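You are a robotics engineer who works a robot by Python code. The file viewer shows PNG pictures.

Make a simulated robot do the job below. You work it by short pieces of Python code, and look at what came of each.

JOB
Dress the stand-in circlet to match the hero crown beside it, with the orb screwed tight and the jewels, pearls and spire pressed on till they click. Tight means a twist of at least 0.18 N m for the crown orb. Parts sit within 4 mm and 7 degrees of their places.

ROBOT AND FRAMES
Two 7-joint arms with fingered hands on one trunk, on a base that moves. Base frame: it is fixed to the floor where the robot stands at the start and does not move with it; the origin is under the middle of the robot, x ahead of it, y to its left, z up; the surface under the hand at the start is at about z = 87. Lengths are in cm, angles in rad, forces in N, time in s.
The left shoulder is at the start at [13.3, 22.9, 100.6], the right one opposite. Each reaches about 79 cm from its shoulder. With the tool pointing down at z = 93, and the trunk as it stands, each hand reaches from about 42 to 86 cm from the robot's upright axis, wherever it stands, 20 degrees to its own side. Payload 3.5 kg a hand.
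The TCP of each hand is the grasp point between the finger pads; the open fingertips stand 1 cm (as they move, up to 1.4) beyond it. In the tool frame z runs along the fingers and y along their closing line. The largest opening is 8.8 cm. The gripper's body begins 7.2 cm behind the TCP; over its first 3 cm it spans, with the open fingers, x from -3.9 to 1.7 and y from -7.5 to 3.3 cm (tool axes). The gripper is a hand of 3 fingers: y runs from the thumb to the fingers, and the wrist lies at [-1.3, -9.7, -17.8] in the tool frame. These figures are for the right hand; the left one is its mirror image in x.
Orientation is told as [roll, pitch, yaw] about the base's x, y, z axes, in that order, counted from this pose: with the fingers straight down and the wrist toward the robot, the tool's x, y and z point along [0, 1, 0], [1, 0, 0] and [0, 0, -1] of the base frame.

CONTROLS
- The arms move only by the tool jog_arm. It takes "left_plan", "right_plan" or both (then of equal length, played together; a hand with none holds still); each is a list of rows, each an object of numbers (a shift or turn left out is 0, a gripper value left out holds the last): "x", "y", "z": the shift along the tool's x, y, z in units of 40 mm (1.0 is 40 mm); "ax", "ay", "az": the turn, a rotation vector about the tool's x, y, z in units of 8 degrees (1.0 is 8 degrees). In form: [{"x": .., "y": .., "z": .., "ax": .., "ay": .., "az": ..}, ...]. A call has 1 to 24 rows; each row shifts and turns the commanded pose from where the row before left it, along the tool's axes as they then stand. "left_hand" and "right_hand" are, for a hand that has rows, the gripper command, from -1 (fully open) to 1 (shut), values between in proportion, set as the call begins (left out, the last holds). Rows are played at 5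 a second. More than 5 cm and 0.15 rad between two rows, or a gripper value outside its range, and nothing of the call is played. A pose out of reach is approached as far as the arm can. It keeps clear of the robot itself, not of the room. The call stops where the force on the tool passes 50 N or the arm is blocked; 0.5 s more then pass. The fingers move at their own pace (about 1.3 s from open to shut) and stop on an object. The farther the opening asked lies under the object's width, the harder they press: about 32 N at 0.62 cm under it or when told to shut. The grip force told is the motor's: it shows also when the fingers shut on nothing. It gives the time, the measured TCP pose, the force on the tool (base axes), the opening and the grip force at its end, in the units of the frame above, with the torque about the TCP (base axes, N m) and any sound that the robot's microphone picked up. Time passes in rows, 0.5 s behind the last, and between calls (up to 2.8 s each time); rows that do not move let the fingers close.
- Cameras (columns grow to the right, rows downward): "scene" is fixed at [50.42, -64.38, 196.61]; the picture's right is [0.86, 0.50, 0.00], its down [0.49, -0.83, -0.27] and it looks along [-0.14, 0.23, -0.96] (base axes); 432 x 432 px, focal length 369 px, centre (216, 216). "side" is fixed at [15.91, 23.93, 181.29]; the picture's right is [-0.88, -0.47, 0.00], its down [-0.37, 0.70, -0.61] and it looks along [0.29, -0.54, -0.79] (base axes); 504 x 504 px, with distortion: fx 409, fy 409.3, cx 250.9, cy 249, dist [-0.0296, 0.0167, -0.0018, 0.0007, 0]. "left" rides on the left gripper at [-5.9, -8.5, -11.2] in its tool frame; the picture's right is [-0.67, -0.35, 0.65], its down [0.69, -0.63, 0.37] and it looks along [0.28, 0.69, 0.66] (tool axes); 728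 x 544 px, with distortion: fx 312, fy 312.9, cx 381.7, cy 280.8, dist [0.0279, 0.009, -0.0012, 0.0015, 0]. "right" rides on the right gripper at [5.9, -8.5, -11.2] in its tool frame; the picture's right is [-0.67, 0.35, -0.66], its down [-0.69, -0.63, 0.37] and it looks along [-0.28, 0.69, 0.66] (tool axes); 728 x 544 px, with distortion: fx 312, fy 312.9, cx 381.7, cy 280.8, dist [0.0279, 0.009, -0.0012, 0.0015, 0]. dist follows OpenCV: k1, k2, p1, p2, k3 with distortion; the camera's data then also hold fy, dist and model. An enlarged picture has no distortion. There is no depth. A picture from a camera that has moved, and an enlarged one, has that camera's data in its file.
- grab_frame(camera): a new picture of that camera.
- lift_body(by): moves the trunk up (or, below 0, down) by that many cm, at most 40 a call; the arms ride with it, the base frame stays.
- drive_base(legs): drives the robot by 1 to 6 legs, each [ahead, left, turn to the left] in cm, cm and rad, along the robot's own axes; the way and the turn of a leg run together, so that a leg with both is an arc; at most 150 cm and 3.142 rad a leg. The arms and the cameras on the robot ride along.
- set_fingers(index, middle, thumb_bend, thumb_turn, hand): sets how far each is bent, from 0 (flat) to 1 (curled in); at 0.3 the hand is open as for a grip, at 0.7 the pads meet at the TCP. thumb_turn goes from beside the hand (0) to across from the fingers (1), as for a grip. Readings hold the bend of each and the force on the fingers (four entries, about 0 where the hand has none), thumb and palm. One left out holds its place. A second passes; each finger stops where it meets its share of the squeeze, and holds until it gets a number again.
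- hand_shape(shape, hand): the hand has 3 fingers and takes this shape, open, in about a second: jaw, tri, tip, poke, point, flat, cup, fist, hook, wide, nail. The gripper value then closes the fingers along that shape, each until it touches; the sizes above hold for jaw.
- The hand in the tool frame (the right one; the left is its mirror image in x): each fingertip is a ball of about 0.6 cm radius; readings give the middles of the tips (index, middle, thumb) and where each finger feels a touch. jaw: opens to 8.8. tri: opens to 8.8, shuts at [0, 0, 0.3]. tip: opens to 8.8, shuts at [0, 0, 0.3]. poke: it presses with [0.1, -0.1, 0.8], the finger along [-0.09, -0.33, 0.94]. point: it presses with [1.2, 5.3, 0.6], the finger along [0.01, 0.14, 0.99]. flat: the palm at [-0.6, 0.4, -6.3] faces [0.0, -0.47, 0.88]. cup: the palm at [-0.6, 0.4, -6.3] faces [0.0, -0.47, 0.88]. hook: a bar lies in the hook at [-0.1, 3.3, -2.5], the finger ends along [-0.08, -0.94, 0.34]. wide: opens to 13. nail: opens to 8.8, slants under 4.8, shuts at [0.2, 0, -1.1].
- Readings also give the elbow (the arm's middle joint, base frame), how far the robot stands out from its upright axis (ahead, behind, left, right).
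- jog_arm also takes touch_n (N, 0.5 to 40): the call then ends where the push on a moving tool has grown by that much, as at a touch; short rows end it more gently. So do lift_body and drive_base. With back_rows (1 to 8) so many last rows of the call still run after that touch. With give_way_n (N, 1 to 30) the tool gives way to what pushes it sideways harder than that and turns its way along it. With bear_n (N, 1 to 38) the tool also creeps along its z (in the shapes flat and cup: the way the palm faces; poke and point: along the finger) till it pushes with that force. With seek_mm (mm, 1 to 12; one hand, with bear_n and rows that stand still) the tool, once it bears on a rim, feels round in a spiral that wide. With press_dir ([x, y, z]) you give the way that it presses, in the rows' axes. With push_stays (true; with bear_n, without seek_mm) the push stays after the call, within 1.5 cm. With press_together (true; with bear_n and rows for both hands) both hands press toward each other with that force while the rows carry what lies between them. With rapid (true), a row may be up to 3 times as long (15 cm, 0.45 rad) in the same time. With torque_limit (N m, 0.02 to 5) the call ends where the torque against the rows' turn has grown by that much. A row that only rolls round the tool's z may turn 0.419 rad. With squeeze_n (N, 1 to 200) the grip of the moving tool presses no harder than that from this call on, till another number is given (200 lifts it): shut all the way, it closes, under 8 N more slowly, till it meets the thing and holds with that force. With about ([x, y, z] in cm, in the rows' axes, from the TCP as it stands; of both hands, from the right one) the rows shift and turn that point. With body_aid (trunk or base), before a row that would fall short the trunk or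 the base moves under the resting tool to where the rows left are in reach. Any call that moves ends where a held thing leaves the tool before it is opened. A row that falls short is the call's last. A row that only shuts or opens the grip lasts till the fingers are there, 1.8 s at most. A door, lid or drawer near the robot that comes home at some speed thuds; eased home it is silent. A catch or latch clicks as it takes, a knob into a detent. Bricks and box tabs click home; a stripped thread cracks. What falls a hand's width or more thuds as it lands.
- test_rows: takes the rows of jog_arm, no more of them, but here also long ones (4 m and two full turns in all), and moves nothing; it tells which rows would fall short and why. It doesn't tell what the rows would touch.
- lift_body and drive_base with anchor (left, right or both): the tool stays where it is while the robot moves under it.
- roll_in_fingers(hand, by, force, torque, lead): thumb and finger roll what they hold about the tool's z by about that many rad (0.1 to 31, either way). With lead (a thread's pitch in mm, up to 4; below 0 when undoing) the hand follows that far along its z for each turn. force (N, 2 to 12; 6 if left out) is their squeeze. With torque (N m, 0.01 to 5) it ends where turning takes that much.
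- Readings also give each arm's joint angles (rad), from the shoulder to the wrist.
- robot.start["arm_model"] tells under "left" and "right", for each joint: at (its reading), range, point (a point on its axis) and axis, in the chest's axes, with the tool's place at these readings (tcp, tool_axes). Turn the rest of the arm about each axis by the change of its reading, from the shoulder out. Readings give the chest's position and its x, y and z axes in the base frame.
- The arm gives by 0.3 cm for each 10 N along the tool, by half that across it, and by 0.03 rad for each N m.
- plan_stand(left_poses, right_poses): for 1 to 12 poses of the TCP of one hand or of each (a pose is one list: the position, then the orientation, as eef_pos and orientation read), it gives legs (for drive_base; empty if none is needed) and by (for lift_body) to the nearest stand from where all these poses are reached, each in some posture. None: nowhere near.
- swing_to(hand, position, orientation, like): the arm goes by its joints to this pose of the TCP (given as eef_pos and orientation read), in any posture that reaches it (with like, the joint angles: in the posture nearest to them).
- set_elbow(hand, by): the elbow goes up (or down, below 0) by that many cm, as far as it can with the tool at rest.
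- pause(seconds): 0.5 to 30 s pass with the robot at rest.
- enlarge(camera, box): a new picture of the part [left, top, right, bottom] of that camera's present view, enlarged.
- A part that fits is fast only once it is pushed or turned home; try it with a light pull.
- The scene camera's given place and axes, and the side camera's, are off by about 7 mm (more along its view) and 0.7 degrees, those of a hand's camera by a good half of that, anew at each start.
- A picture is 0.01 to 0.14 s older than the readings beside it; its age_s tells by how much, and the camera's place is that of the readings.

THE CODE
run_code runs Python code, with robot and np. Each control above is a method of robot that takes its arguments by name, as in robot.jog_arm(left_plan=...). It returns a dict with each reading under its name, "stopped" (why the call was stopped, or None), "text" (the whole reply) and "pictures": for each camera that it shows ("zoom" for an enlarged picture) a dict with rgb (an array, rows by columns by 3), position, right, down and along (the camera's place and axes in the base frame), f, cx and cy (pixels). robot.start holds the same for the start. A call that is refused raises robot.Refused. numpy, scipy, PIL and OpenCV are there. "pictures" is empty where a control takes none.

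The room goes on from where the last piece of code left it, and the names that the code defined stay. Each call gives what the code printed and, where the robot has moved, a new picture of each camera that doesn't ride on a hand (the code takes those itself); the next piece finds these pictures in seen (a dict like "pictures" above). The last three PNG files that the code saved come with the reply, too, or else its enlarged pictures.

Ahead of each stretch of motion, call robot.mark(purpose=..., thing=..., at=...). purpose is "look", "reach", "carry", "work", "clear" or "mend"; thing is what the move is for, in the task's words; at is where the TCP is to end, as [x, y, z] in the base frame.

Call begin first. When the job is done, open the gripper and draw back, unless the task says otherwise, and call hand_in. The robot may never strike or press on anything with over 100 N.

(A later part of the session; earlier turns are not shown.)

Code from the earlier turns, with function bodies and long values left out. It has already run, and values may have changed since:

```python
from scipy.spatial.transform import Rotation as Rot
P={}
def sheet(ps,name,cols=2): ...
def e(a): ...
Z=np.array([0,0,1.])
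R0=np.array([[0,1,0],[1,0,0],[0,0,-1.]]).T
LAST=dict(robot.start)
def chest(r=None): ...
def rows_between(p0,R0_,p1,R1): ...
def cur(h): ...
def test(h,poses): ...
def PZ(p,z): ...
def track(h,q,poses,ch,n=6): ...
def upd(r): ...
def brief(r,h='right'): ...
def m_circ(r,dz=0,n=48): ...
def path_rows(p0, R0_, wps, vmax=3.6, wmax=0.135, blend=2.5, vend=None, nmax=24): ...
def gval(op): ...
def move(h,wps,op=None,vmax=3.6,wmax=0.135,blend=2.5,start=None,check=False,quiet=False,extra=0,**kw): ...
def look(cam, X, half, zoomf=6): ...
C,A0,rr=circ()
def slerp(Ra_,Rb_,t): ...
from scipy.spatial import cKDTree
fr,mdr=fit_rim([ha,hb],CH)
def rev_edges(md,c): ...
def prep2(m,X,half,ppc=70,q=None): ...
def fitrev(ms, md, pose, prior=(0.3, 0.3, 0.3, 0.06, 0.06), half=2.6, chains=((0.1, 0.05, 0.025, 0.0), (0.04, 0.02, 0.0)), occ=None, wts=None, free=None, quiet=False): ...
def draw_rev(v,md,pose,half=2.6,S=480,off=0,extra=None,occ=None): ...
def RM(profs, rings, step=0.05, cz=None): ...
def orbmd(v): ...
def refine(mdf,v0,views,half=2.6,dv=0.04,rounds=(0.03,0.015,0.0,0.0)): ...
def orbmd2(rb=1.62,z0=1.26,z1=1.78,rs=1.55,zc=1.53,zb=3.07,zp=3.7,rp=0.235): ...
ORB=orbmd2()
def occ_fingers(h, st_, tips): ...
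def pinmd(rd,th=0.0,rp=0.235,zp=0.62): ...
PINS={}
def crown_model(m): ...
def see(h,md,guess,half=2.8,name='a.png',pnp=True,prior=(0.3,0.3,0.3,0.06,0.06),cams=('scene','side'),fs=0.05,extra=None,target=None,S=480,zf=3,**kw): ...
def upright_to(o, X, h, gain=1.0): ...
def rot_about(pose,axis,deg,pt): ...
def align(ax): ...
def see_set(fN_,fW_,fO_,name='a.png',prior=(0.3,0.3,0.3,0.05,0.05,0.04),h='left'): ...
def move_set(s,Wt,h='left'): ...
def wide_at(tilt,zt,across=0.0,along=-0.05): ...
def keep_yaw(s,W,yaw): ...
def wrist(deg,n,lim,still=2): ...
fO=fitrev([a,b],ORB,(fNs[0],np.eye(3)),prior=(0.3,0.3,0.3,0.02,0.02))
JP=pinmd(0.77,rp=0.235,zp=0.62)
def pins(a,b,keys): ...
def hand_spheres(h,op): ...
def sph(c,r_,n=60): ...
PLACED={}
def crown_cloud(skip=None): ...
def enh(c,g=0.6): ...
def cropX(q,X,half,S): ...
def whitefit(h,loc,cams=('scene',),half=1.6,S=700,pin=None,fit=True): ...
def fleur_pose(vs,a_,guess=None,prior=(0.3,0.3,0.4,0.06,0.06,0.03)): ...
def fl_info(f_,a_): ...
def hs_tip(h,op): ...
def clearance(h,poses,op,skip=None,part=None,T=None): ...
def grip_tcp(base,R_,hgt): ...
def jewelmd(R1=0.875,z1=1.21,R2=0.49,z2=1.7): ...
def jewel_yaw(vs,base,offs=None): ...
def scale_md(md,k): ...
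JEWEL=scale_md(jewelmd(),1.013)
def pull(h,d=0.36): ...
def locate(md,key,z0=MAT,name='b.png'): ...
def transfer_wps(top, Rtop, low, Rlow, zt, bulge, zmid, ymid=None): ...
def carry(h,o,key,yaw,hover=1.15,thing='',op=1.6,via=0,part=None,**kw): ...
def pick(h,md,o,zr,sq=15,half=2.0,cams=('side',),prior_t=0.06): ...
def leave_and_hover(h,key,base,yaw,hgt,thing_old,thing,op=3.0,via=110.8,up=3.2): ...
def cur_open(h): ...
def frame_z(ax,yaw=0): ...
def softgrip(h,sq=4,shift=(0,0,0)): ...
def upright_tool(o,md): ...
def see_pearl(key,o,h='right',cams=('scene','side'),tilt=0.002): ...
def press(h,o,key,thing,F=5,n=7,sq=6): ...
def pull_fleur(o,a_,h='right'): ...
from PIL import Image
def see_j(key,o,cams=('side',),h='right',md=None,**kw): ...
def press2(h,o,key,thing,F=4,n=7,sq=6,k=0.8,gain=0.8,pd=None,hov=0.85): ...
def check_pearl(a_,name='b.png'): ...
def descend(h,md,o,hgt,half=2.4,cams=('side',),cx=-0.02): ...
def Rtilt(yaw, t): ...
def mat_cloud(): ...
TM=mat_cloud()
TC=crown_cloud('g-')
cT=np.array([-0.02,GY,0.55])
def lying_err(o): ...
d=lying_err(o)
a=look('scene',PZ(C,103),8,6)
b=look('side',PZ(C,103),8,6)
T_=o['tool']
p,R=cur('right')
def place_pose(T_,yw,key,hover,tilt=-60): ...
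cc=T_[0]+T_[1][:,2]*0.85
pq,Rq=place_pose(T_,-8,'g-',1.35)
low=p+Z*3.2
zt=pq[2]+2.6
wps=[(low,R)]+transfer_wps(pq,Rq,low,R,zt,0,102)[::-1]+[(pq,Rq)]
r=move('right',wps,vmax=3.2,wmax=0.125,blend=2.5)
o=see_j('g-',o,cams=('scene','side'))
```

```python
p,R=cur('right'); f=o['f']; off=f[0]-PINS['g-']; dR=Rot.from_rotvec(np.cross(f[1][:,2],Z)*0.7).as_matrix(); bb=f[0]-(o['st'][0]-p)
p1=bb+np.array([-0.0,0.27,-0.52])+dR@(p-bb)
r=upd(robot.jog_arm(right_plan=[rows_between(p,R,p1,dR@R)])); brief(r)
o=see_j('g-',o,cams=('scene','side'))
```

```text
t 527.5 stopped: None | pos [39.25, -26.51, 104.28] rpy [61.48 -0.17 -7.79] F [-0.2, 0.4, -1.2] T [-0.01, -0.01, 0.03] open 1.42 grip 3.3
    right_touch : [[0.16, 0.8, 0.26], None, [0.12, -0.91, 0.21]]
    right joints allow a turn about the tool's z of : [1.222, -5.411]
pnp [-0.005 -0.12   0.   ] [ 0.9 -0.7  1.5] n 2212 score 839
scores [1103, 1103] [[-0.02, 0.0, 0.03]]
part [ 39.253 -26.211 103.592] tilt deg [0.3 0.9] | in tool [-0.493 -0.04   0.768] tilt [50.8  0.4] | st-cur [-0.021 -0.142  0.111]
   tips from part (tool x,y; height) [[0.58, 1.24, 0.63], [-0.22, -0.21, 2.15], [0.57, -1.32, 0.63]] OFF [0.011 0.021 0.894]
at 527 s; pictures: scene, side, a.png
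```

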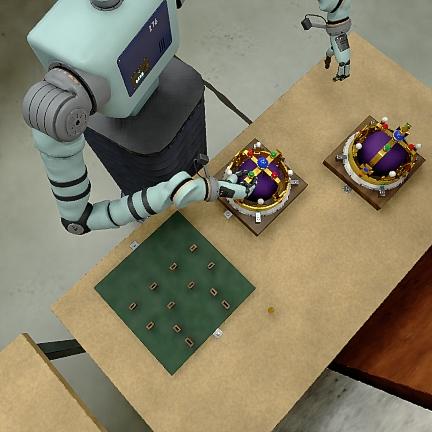

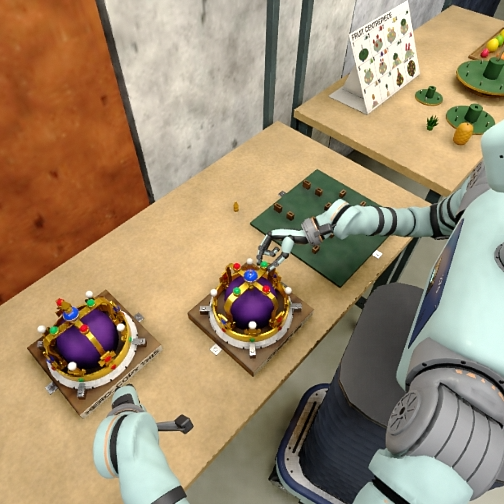

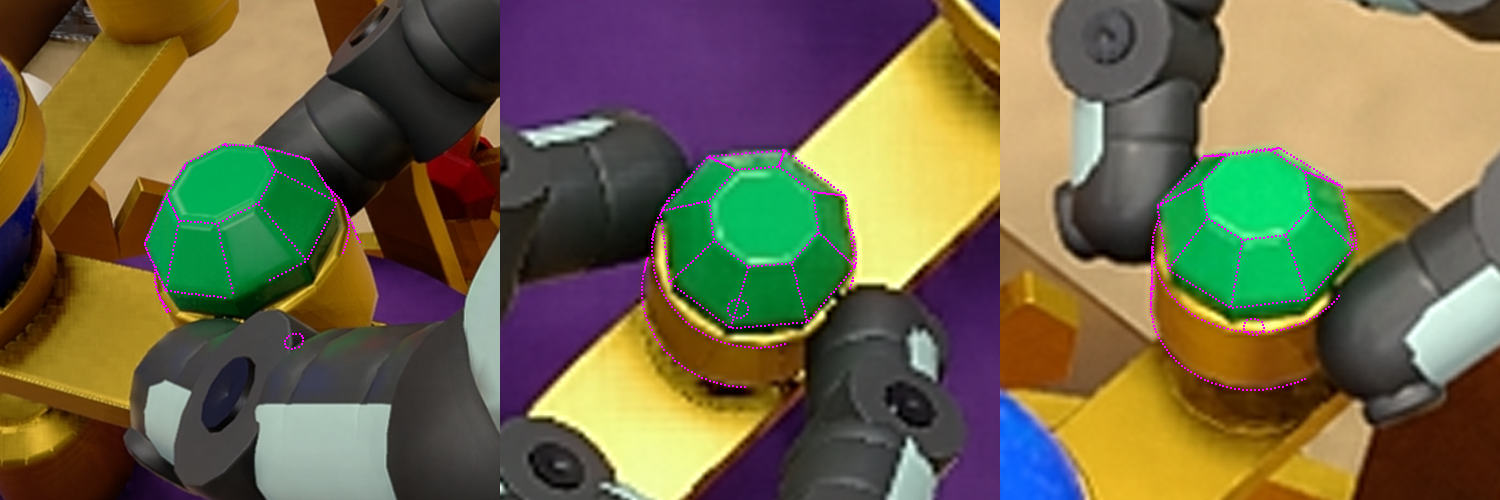

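```python
p,R=cur('right')
robot.mark(purpose='work',thing='green jewel',at=[float(x) for x in p-Z*0.9])
rows=[rows_between(p,R,p-Z*dz,R) for dz in (0.2,0.2,0.18,0.14,0.12,0.1,0.08,0.08)]
r=upd(robot.jog_arm(right_plan=rows,touch_n=4,squeeze_n=6)); brief(r); print(r['right_finger forces'],p[2]-cur('right')[0][2])
o=see_j('g-',o,cams=('scene','side'))
```

```text
t 529.9 stopped: stopped in row 8 (right hand): the force on the tool changed by as much as was asked; the commanded pose now lies on the row's line, as far along as the tool got | pos [39.22, -26.43, 103.35] rpy [61.48 -0.23 -7.79] F [1.4, 1.4, 0.9] T [0.02, 0.0, 0.02] open 1.38 grip 5.9
    right_touch : [[-0.03, 0.9, 0.3], None, [0.11, -0.93, 0.21]]
    right joints allow a turn about the tool's z of : [1.222, -5.411]
    heard : snap
    stopped in row 8 (right hand) : the force on the tool changed by as much as was asked; the commanded pose now lies on the row's line, as far along as the tool got
[6.9, 0.0, 0.0, 0.0, 5.1, 0.0] 0.9300000000000068
pnp [-0.025 -0.161  0.016] [-1.4  2.   4.4] n 2235 score 845
scores [1230, 1230] [[-0.05, 0.01, 0.01]]
part [ 39.198 -26.226 102.733] tilt deg [-0.2 -0.4] | in tool [-0.348 -0.007  0.695] tilt [50.2 -0. ] | st-cur [-0.077 -0.238  0.02 ]
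   tips from part (tool x,y; height) [[0.37, 1.23, 0.39], [-0.3, -0.19, 2.28], [0.46, -1.38, 0.58]] OFF [-0.044  0.005  0.035]
at 530 s; pictures: scene, side, a.png
```

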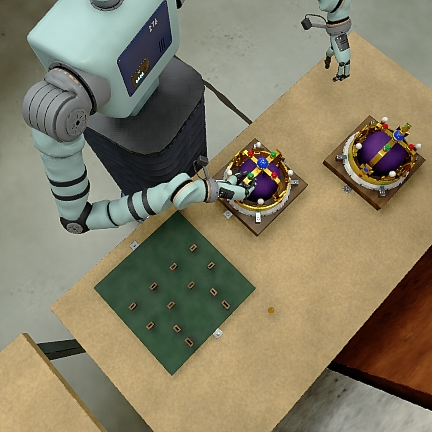

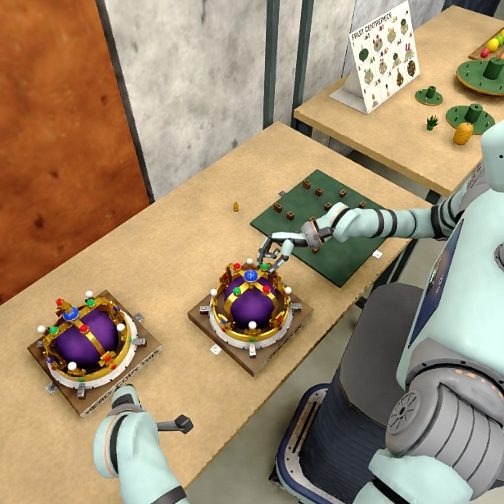

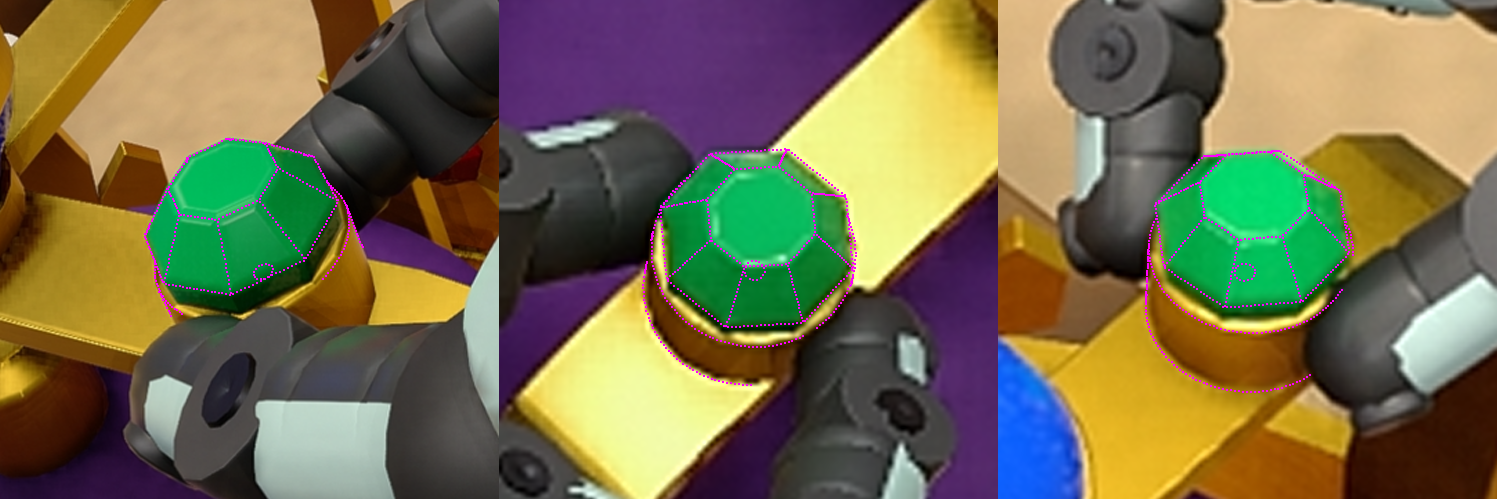

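```python
r=pull('right',0.32)
o=see_j('g-',o,cams=('scene','side'))
Xs=PZ(P['spire'],85.88)
vs=[look(c,Xs+Z*2,3.2,6) for c in ('scene','side')]
Xh=PZ(P['hsp'],106.15)
vh=[look(c,Xh+Z*2,3.2,6) for c in ('scene','side')]
sheet([Image.fromarray(x['rgb']).resize((450,450),Image.LANCZOS) for x in vs+vh],'b.png',4)
```

```text
pull: rose 0.18000000000000682 F [-0.05, 0.23, -2.47] [0.1, 0.5, -3.1] open 1.24 heard None
pnp [-0.001 -0.112 -0.069] [ 3.3 -2.   0.3] n 2236 score 858
scores [1176, 1175] [[-0.01, 0.05, 0.04]]
part [ 39.247 -26.18  102.776] tilt deg [ 0.2 -0.3] | in tool [-0.49  -0.049  0.777] tilt [50.3  0.4] | st-cur [ 0.062 -0.134  0.045]
   tips from part (tool x,y; height) [[0.48, 1.23, 0.49], [-0.21, -0.13, 2.43], [0.51, -1.39, 0.62]] OFF [0.005 0.052 0.077]
at 531 s; pictures: scene, side, a.png, b.png
```

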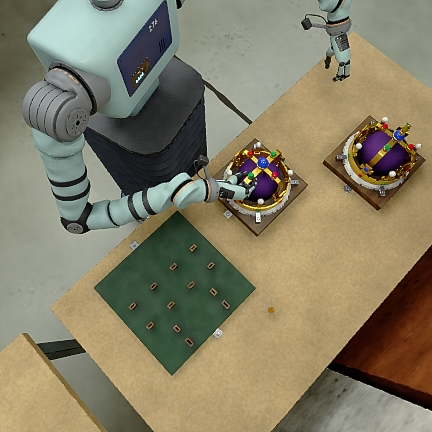

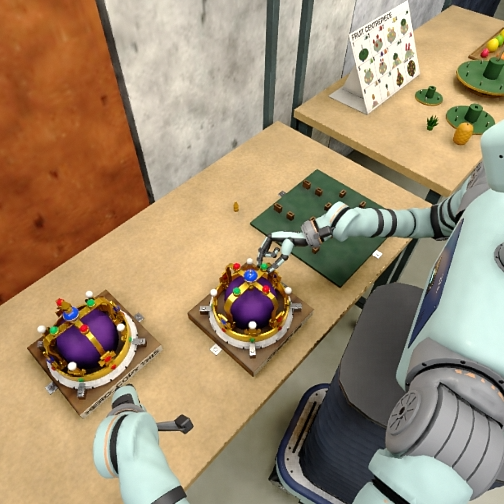

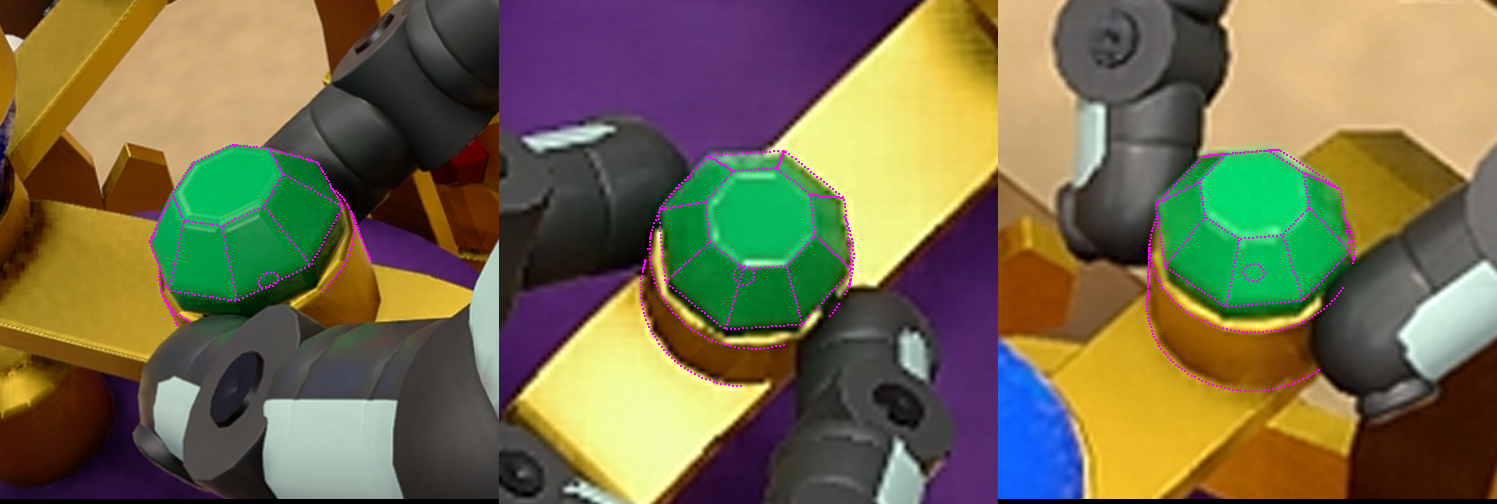

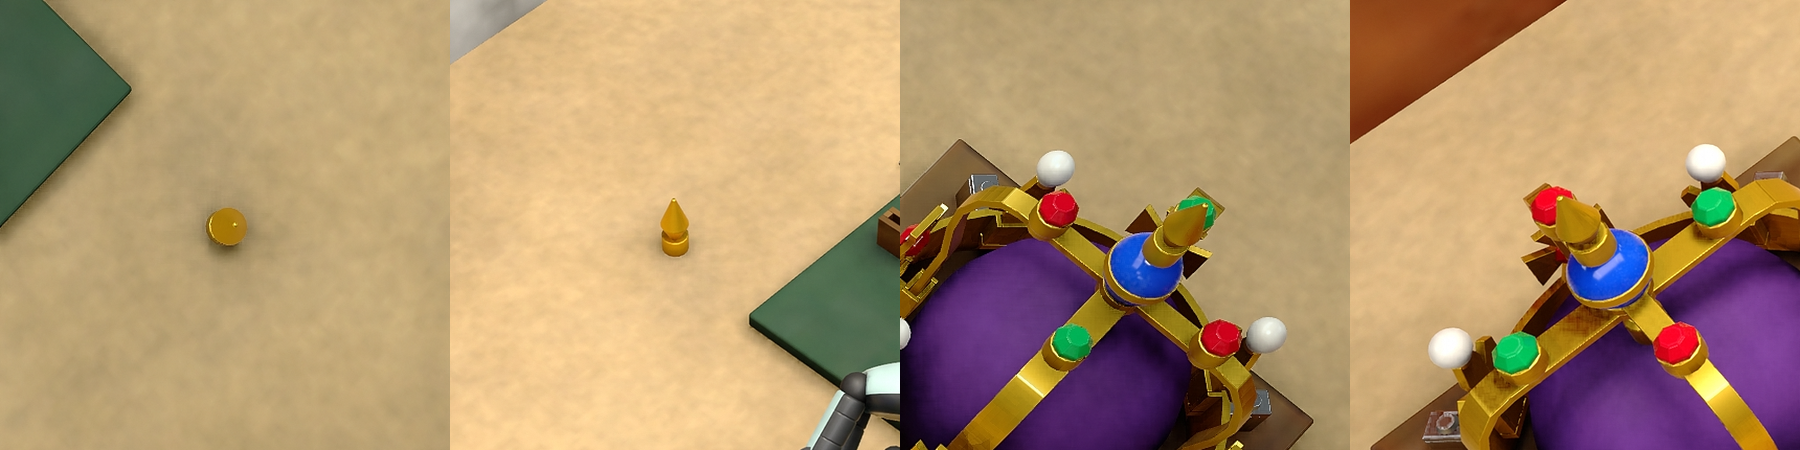

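```python
PLACED['g-']=1
SPIRE=RM([[(0.78,0),(0.78,1.1)],[(0.36,1.15),(0.82,2.05),(0.08,4.0)]],[(0.78,0.0),(0.78,1.1),(0.82,2.05)],step=0.04,cz=1.8)
fS=fitrev(vs,SPIRE,(Xs,np.eye(3)),prior=(0.3,0.3,0.05,0.002,0.002),half=2.8); print(fS[0])
fSh=fitrev(vh,SPIRE,(Xh,np.eye(3)),prior=(0.3,0.3,0.3,0.002,0.002),half=2.8); print(fSh[0],fSh[0]-fr[0])
sheet([draw_rev(v,SPIRE,fS,2.4,450) for v in vs]+[draw_rev(v,SPIRE,fSh,2.4,450) for v in vh],'a.png',4)
vo=[look(c,fO[0]+Z*2,3.2,6) for c in ('scene','side')]
fO2=fitrev(vo,ORB,fO,prior=(0.2,0.2,0.1,0.02,0.02),half=2.8); print(fO2[0],fO2[1][:,2],fO[0]); print(ORB['profs'],JP['profs'])
sheet([draw_rev(v,ORB,fO2,2.4,600) for v in vo],'b.png',2)
```

```text
scores [678, 678] []
[ 62.401 -53.097  85.913]
scores [791, 791] []
[ 69.007   4.619 106.133] [-0.026  0.006 12.573]
scores [1495, 1494] []
[ 40.414 -21.864 103.105] [-0.006  0.01   1.   ] [ 40.4   -21.906 103.094]
[[(1.05, 0), (1.1, 0.3), (1.36, 0.76), (1.5250000000000001, 1.26), (1.53, 1.78), (np.float64(1.456523562218158), np.float64(2.0601312221547863)), (np.float64(1.3144745490424603), np.float64(2.3513748595614676)), (np.float64(1.1149766905249094), np.float64(2.606720474211446)), (np.float64(0.8667490003796575), np.float64(2.8150082374603147)), (np.float64(0.5806402197946635), np.float64(2.9671349745785207)), (0.235, 3.07)], [(1.62, 1.26), (1.62, 1.78)], [(0.235, 3.07), (0.235, 3.46), (0.11, 3.7)]] [[(0.235, 0), (0.235, 0.38), (0.11, 0.62)]]
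at 531 s; pictures: a.png, b.png
```

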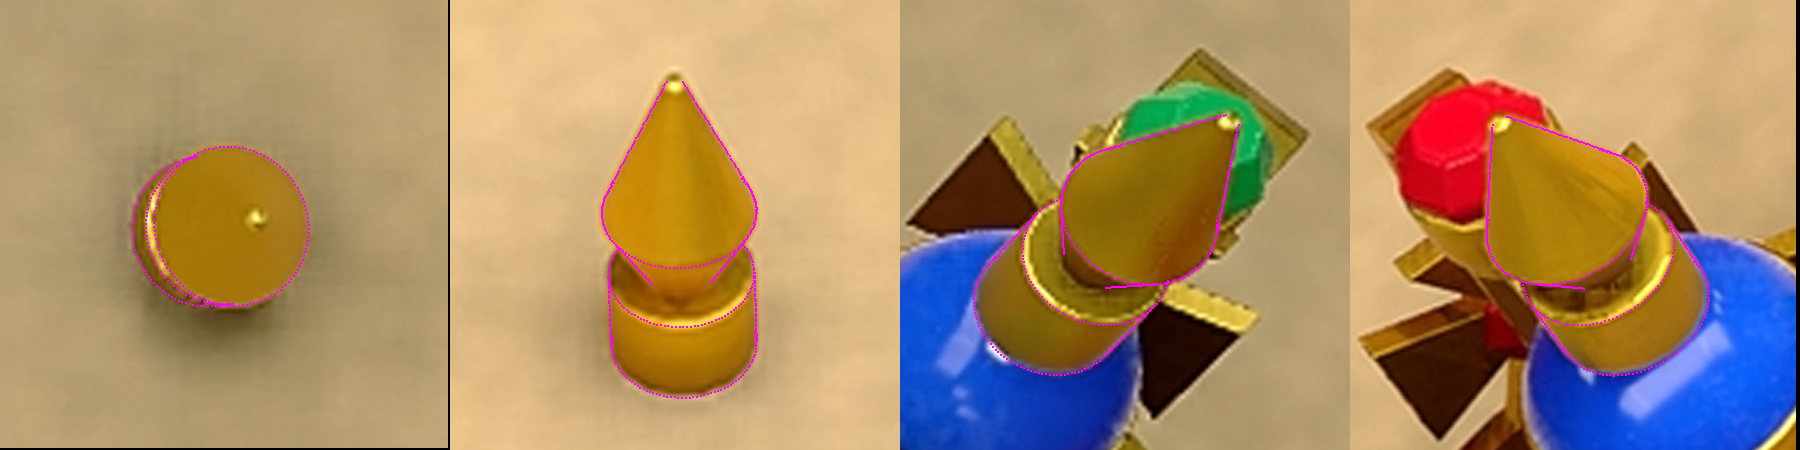

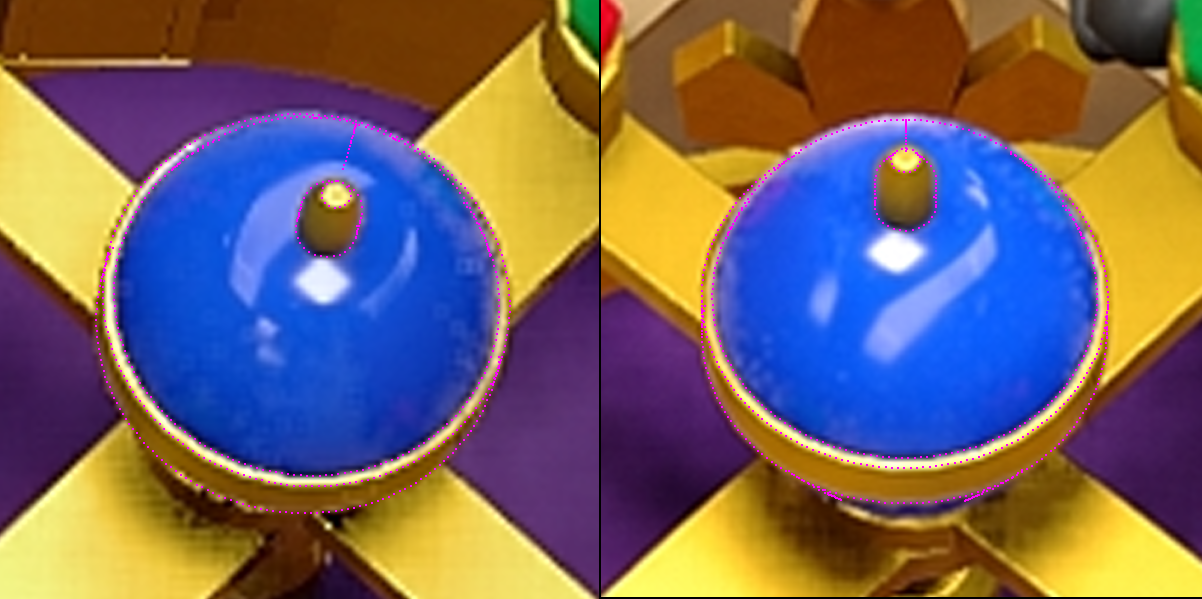

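```python
h='right'; fO=fO2; PINS['spire']=fO[0]+fO[1][:,2]*3.05
HS=0.86; Rs=Rtilt(5,-12); ps=fS[0]+Z*HS-Rs@cT; hov=ps+Z*3.6
Ts=cKDTree(np.array([fS[0]+Z*z+r_*e(a_) for z,r_ in ((2.05,0.82),(2.5,0.65),(3,0.46),(3.5,0.28),(4.05,0.1)) for a_ in range(0,360,20)]))
for t_ in (0,-12,-20):
    R_=Rtilt(5,t_); S_=hs_tip(h,1.3); W=S_[:,:3]@R_.T+fS[0]+Z*HS-R_@cT; print(t_,(Ts.query(W)[0]-S_[:,3])[:18].round(1))
p,R=cur(h); TC=crown_cloud('g-'); TG=cKDTree(sph(PINS['g-']+Z*0.85,0.95,200))
wps=[(p+Z*1.6-R[:,2]*2.4,R),(np.array([48.5,-40.5,104.5]),slerp(R,Rs,0.45)),(hov+np.array([-2.2,2.0,4.2]),Rs),(hov,Rs)]
rows,poses=path_rows(p,R,wps,3.5,0.135,2.5); print(len(rows),[c[0] for c in clearance(h,poses,2.8,T=TC)],[c[0] for c in clearance(h,poses[:4],2.8,T=TG)],[c[0] for c in clearance(h,poses[-5:],2.8,T=Ts)])
t=robot.test_rows(right_plan=rows)['text']; print(t[:200]); print(test(h,[(hov+Z*8,Rs),(ps,Rs)])['text'][:100])
assert 'every row' in t and min(c[0] for c in clearance(h,poses,2.8,T=TC))>0.5
robot.mark(purpose='clear',thing='green jewel',at=[float(x) for x in wps[0][0]])
r=upd(robot.jog_arm(right_plan=[{'x':0.0}],right_hand=gval(3.0))); print('released',r['right_opening'],r['right_finger forces'],r.get('heard'))
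robot.mark(purpose='reach',thing='spire',at=[float(x) for x in ps])
r=move(h,wps,vmax=3.5,blend=2.5)
o=see('right',SPIRE,fS,half=3.0,pnp=False,fs=0.3,prior=(0.05,0.05,0.02,0.002,0.002),zf=4,S=500,cams=('scene','side'))
```

```text
0 [ 0.5  0.1  0.2  0.9  1.6  2.1  0.9  0.5  1.2  2.1  2.6  3.   0.4 -0.   0.1  0.8  1.4  2. ]
-12 [ 0.5  0.1  0.2  0.9  1.6  2.2  1.3  0.9  1.5  2.3  2.9  3.2  0.4 -0.   0.1  0.8  1.5  2.1]
-20 [0.5 0.1 0.2 1.  1.7 2.3 1.6 1.3 1.8 2.5 3.1 3.5 0.4 0.  0.1 0.9 1.6 2.3]
14 [1.4, 2.7, 3.5, 5.8, 8.2, 10.1, 12.0, 14.2, 16.8, 18.5, 18.7, 19.2, 19.7, 20.0] [0.7, 2.2, 3.9, 6.8] [9.1, 6.0, 3.1, 1.6, 1.3]
every row is in reach
right fingertips at the last pose, as now bent (base frame): [[63.6, -53.0, 90.4], [62.3, -54.9, 95.4], [61.0, -53.3, 90.6]]
every row is in reach
right fingertips at the last pose, as now bent (base frame): [[63.6, -53.0, 86
released 3.11 [0.1, 0.0, 0.1, 0.0, 0.1, 0.0] None
t 536.7 stopped: None | pos [62.48, -52.9, 90.7] rpy [12.38 -0.11  4.58] F [-1.0, 0.0, 0.3] T [0.02, -0.01, 0.02] open 3.12 grip 0.0
    right joints allow a turn about the tool's z of : [1.222, -0.175]
   rows 14 err [-0.009  0.285 -0.215] deg [ 0.38 -0.08 -0.42] q [0.834, 0.634, -0.663, 0.696, 1.51, -0.803, 0.087] tips [[0.01, 2.12, 0.34], [-0.73, -0.35, -3.95], [0.0, -2.2, 0.29]]
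scores [597, 597] [[-0.03, -0.04, 0.06]]
part [ 62.381 -53.08   85.926] tilt deg [-0.   0.1] | in tool [-1.044 -0.036  4.736] tilt [12.5  0.1] | st-cur [-0.075 -0.182  0.076]
   tips from part (tool x,y; height) [[1.05, 2.16, 4.31], [0.31, -0.31, 8.33], [1.04, -2.16, 4.35]]
at 537 s; pictures: scene, side, a.png
```

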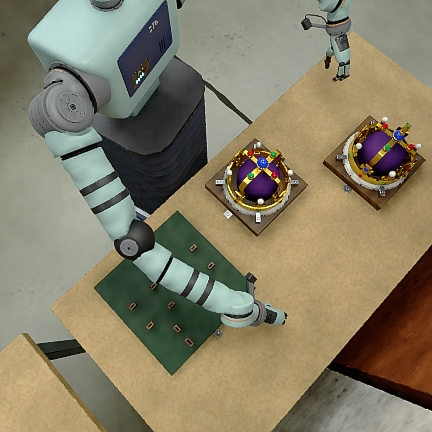

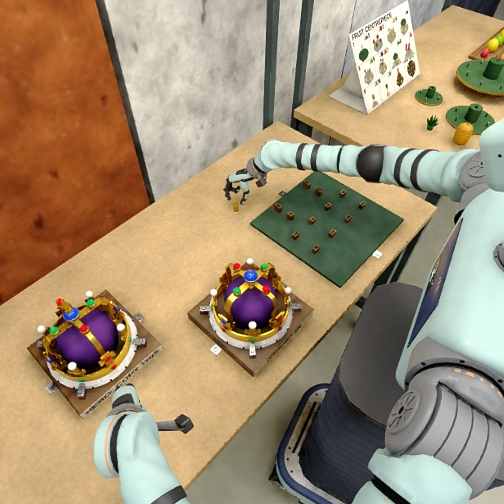

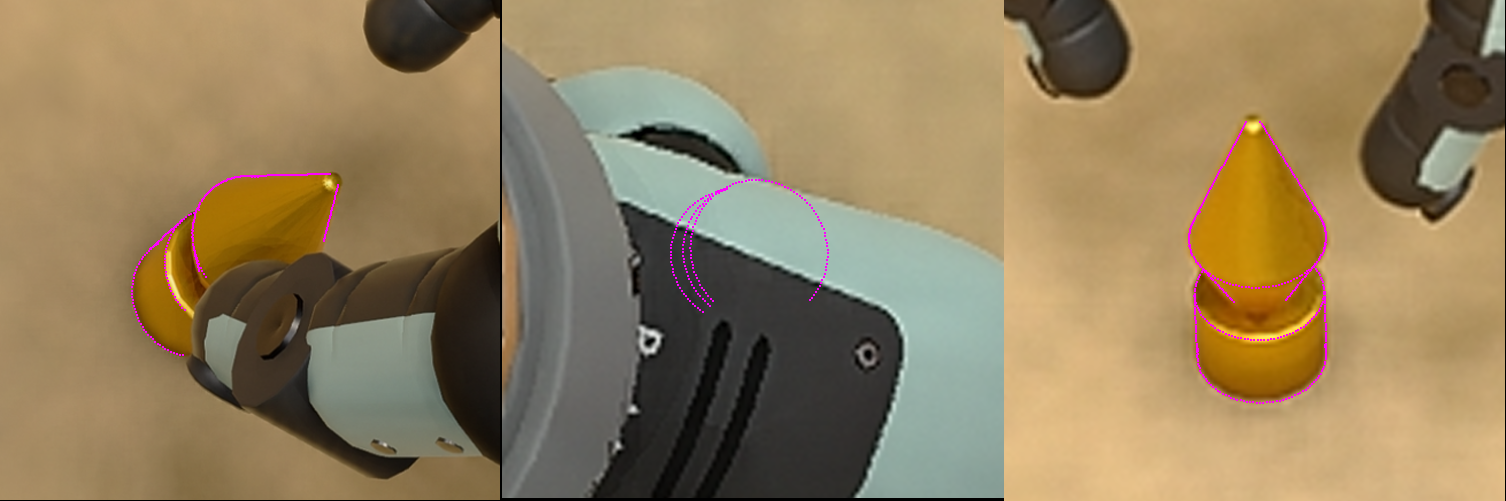

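```python
def grip_err(o,hg):
    f=o['f']; st_=o['st']; g=f[0]+f[1][:,2]*hg; d=g-(st_[0]+st_[1]@cT); y=st_[1][:,1]; print('to go: across %.2f, closing line %.2f, up %.2f'%(d@np.cross(Z,y),d@y,d[2])); return d
d=grip_err(o,HS); p,R=cur('right')
r=move('right',[(p+d*np.array([1,1,1])+np.array([0,0.1,-0.05]),R)],vmax=1.0)
o=see('right',SPIRE,o['f'],half=3.0,pnp=False,fs=0.1,prior=(0.1,0.1,0.02,0.002,0.002),zf=4,S=600,cams=('side',)); d=grip_err(o,HS)
```

```text
to go: across -0.09, closing line 0.05, up -3.45
t 538.2 stopped: None | pos [62.57, -53.17, 87.1] rpy [12.49 -0.23  4.58] F [-0.7, -0.4, -1.0] T [0.01, 0.0, 0.02] open 3.12 grip 0.1
    right joints allow a turn about the tool's z of : [0.0, 0.0]
   rows 6 err [ 0.028 -0.28  -0.102] deg [ 0.12 -0.11  0.  ] q [0.887, 0.504, -0.585, 0.398, 1.6, -0.738, -0.216] tips [[0.01, 2.12, 0.34], [-0.73, -0.35, -3.95], [0.0, -2.2, 0.29]]
scores [615, 615] [[0.03, 0.03, -0.07]]
part [ 62.391 -53.079  85.923] tilt deg [-0.1  0.1] | in tool [-0.207 -0.152  1.176] tilt [12.6  0.2] | st-cur [-0.031  0.049  0.016]
   tips from part (tool x,y; height) [[0.22, 2.27, 0.66], [-0.52, -0.2, 4.67], [0.21, -2.05, 0.69]] 
to go: across -0.04, closing line -0.07, up 0.21
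at 538 s; pictures: scene, side, a.png
```

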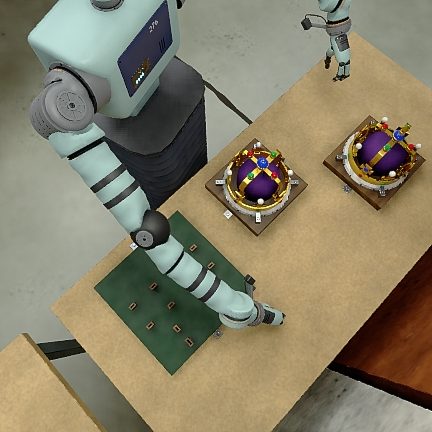

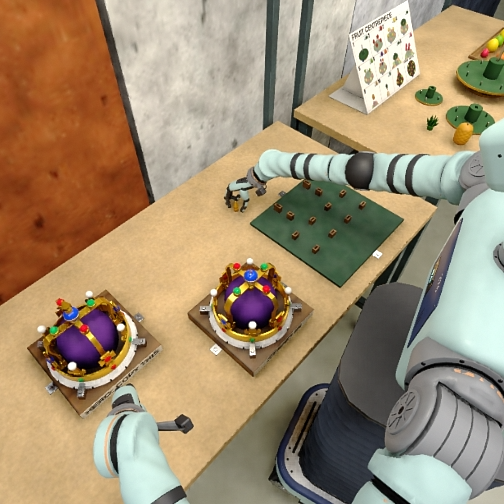

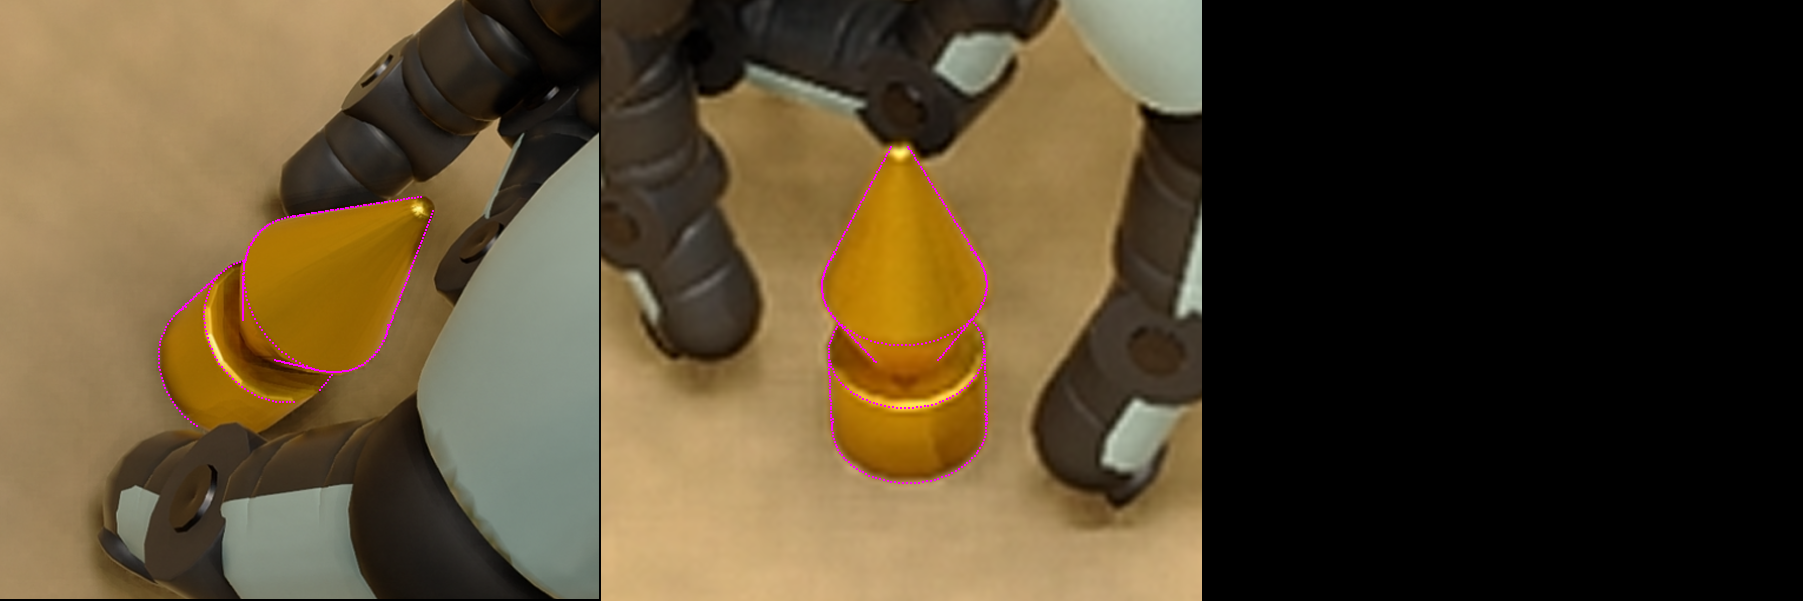

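```python
r=softgrip('right',4,(0,0,-0.03))
o=see('right',SPIRE,o['f'],half=3.0,pnp=False,fs=0.1,prior=(0.15,0.15,0.03,0.03,0.03),zf=4,S=600,cams=('side',)); d=grip_err(o,0.7)
```

```text
t 539.9 tries 0 F [-0.4, -0.3, 0.2] open 1.15 grip 4.1 ff [4.1, 0.0, 0.1, 0.0, 4.1, 0.1] touch [[-0.06, 0.9, 0.44], None, [0.05, -0.79, 0.33]] tips [[0.07, 1.19, 0.29], [-0.73, -0.3, -4.4], [-0.03, -1.22, 0.26]]
scores [484, 484] [[0.03, 0.04, 0.01]]
part [ 62.656 -53.069  85.929] tilt deg [-0.7  1. ] | in tool [-0.212  0.03   1.23 ] tilt [13.3 -0.3] | st-cur [ 0.064  0.022 -0.023]
   tips from part (tool x,y; height) [[0.28, 1.16, 0.76], [-0.52, -0.33, 5.14], [0.18, -1.25, 0.78]] 
to go: across -0.03, closing line 0.11, up -0.01
at 540 s; pictures: scene, side, a.png
```

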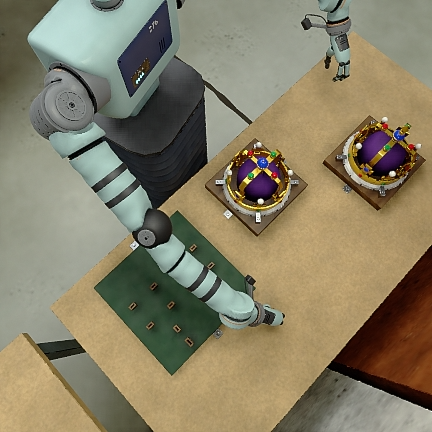

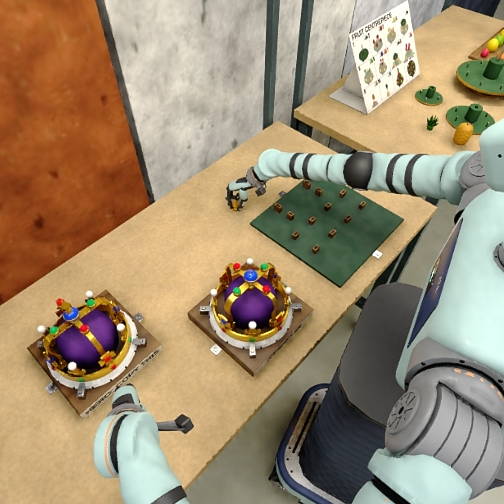

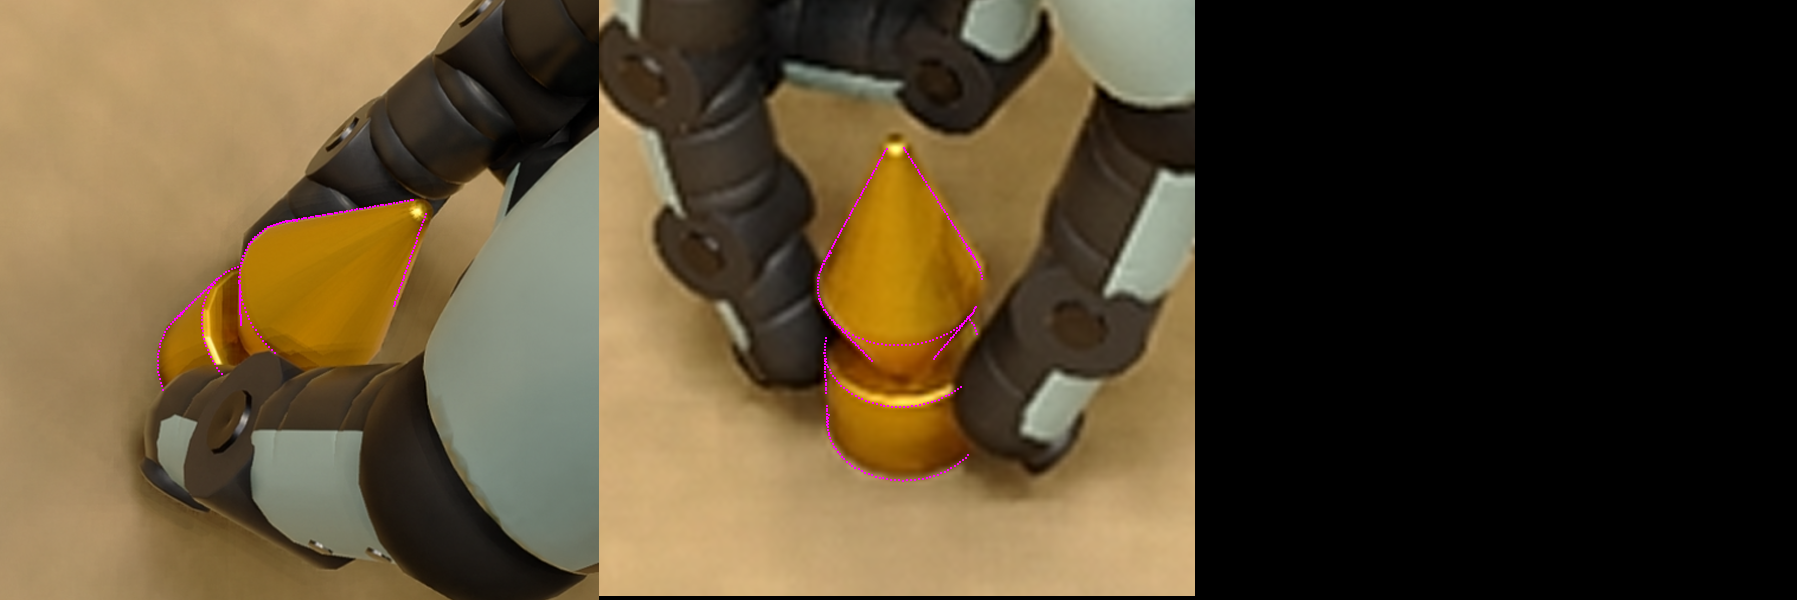

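```python
vo=[look(c,fO[0]+Z*2,3.2,6) for c in ('scene','side')]
fO=fitrev(vo,ORB,fO,prior=(0.2,0.2,0.1,0.02,0.02),half=2.8); print(fO[0],fO[1][:,2]); 
fp=fitrev(vo,RM([[(0.235,0),(0.235,0.39),(0.11,0.63)]],[(0.11,0.63)],step=0.02,cz=0.3),(fO[0]+fO[1][:,2]*3.07,np.eye(3)),prior=(0.15,0.15,0.05,0.001,0.001),half=1.0,quiet=True); print(fp[0],PINS['spire'])
PINS['spire']=PZ((fp[0]+fO[0]+fO[1][:,2]*3.07)/2,106.13)
h='right'; T_=o['tool']; p,R=cur(h); TC=crown_cloud('spire')
pq,Rq=place_pose(T_,20,'spire',1.35,tilt=-12); low=p+Z*3.2
wps=[(low,R),(np.array([52,-38,103.5]),slerp(R,Rq,0.55)),(PZ(pq+np.array([2.8,-4,0]),pq[2]+2.4),Rq),(pq+Z*1.7,Rq),(pq,Rq)]
rows,poses=path_rows(p,R,wps,3.2,0.135,2.5); cl=clearance(h,poses,1.3,T=TC,part=np.r_[T_[0]+T_[1][:,2]*0.6,0.95]); t=robot.test_rows(right_plan=rows)['text']; print(len(rows),[c[0] for c in cl],t[:150])
assert 'every row' in t and min(c[0] for c in cl[:-1])>0.6
robot.mark(purpose='carry',thing='spire',at=[float(x) for x in pq-Z*1.35])
r=move(h,wps,vmax=3.2,blend=2.5); print(r['right_finger forces'])
def see_s(o,cams=('scene','side')): return see('right',SPIRE,o['tool'],half=3.0,target=PINS['spire'],extra=m_circ(0.09,0.62,16)[0]+PINS['spire'],prior=(0.2,0.2,0.2,0.06,0.06),zf=4,S=500,cams=cams)
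o=see_s(o)
```

```text
scores [1491, 1491] []
[ 40.393 -21.912 103.087] [-0.008  0.008  1.   ]
[ 40.372 -21.892 106.183] [ 40.396 -21.834 106.155]
18 [19.6, 19.6, 18.1, 16.7, 15.7, 15.2, 14.6, 12.4, 10.5, 8.9, 7.7, 7.3, 6.1, 5.2, 4.5, 2.5, 1.3, 0.3] every row is in reach
right fingertips at the last pose, as now bent (base frame): [[41.2, -21.5, 108.5], [40.5, -23.8, 113.0], [39.0, -22.4, 108.5]]
t 544.5 stopped: None | pos [40.31, -21.93, 108.93] rpy [13.52  0.34 20.17] F [0.0, 0.6, -0.7] T [0.0, 0.02, -0.03] open 1.17 grip 4.5
    right_touch : [[0.0, 0.83, 0.41], None, [0.02, -0.67, 0.3]]
    right joints allow a turn about the tool's z of : [0.873, -2.618]
   rows 18 err [-0.066  0.042  0.204] deg [0.07 0.05 0.16] q [0.969, 0.679, -0.958, 2.122, 1.234, -1.621, 1.67] tips [[0.07, 1.19, 0.29], [-0.7, -0.2, -4.6], [0.01, -0.95, 0.24]]
[4.0, 0.0, 0.0, 0.0, 3.9, 0.0]
pnp [-0.028  0.033 -0.043] [-0.9 -0.5  3.6] n 2388 score 1067
scores [524, 522] [[0.01, -0.01, -0.01]]
part [ 40.255 -21.886 107.502] tilt deg [ 3.7 -0.1] | in tool [-0.209  0.041  1.373] tilt [11.9  3.2] | st-cur [-0.049 -0.076 -0.044]
   tips from part (tool x,y; height) [[0.28, 1.15, 0.96], [-0.49, -0.24, 5.5], [0.22, -0.99, 0.88]] OFF [-0.115  0.004  1.372]
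at 545 s; pictures: scene, side, a.png
```

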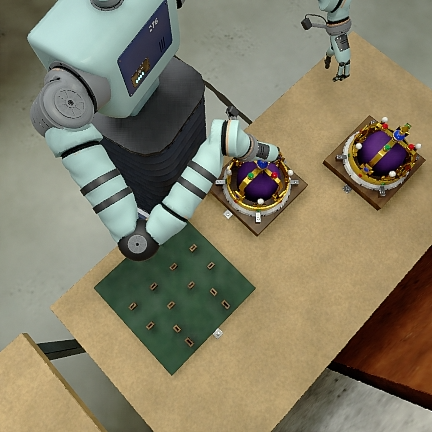

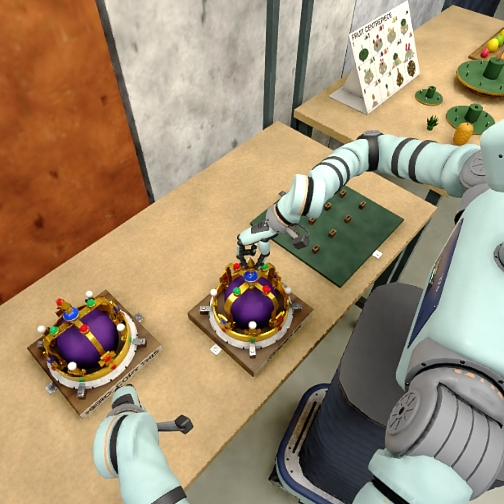

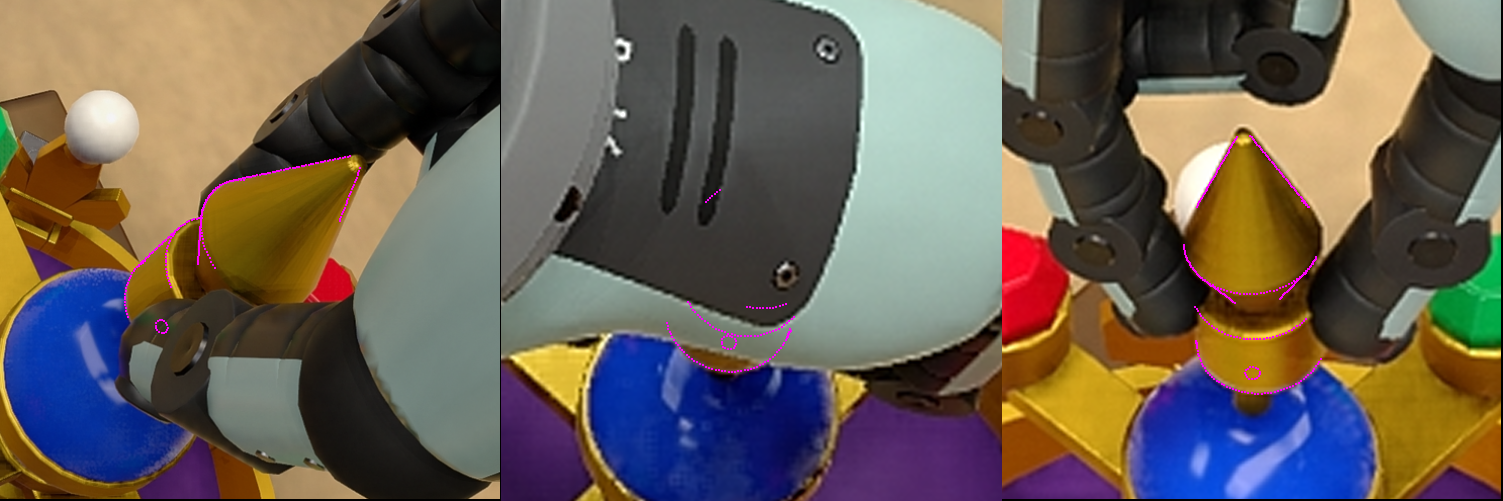

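```python
p,R=cur('right'); f=o['f']; dR=Rot.from_rotvec(np.cross(f[1][:,2],Z)*0.9).as_matrix(); bb=f[0]-(o['st'][0]-p)
p1=bb+np.array([0.09,0.0,-0.45])+dR@(p-bb)
r=upd(robot.jog_arm(right_plan=[rows_between(p,R,p1,dR@R)])); brief(r)
o=see_s(o)
```

```text
t 545.2 stopped: None | pos [40.38, -21.96, 108.4] rpy [12.43 -2.35 20.05] F [0.1, 0.2, -0.7] T [0.01, 0.02, 0.0] open 1.17 grip 3.7
    right_touch : [[-0.02, 0.87, 0.38], None, [0.01, -0.72, 0.29]]
    right joints allow a turn about the tool's z of : [0.873, -5.236]
pnp [-0.032 -0.095  0.082] [-0.7 -0.8  0.5] n 2307 score 1033
scores [520, 520] [[0.01, -0.02, -0.0]]
part [ 40.377 -22.021 107.136] tilt deg [1.  0.1] | in tool [-0.22   0.056  1.412] tilt [11.9  3.5] | st-cur [-0.085 -0.183  0.159]
   tips from part (tool x,y; height) [[0.29, 1.13, 1.01], [-0.48, -0.26, 5.54], [0.23, -1.01, 0.92]] OFF [ 0.006 -0.131  1.006]
at 545 s; pictures: scene, side, a.png
```

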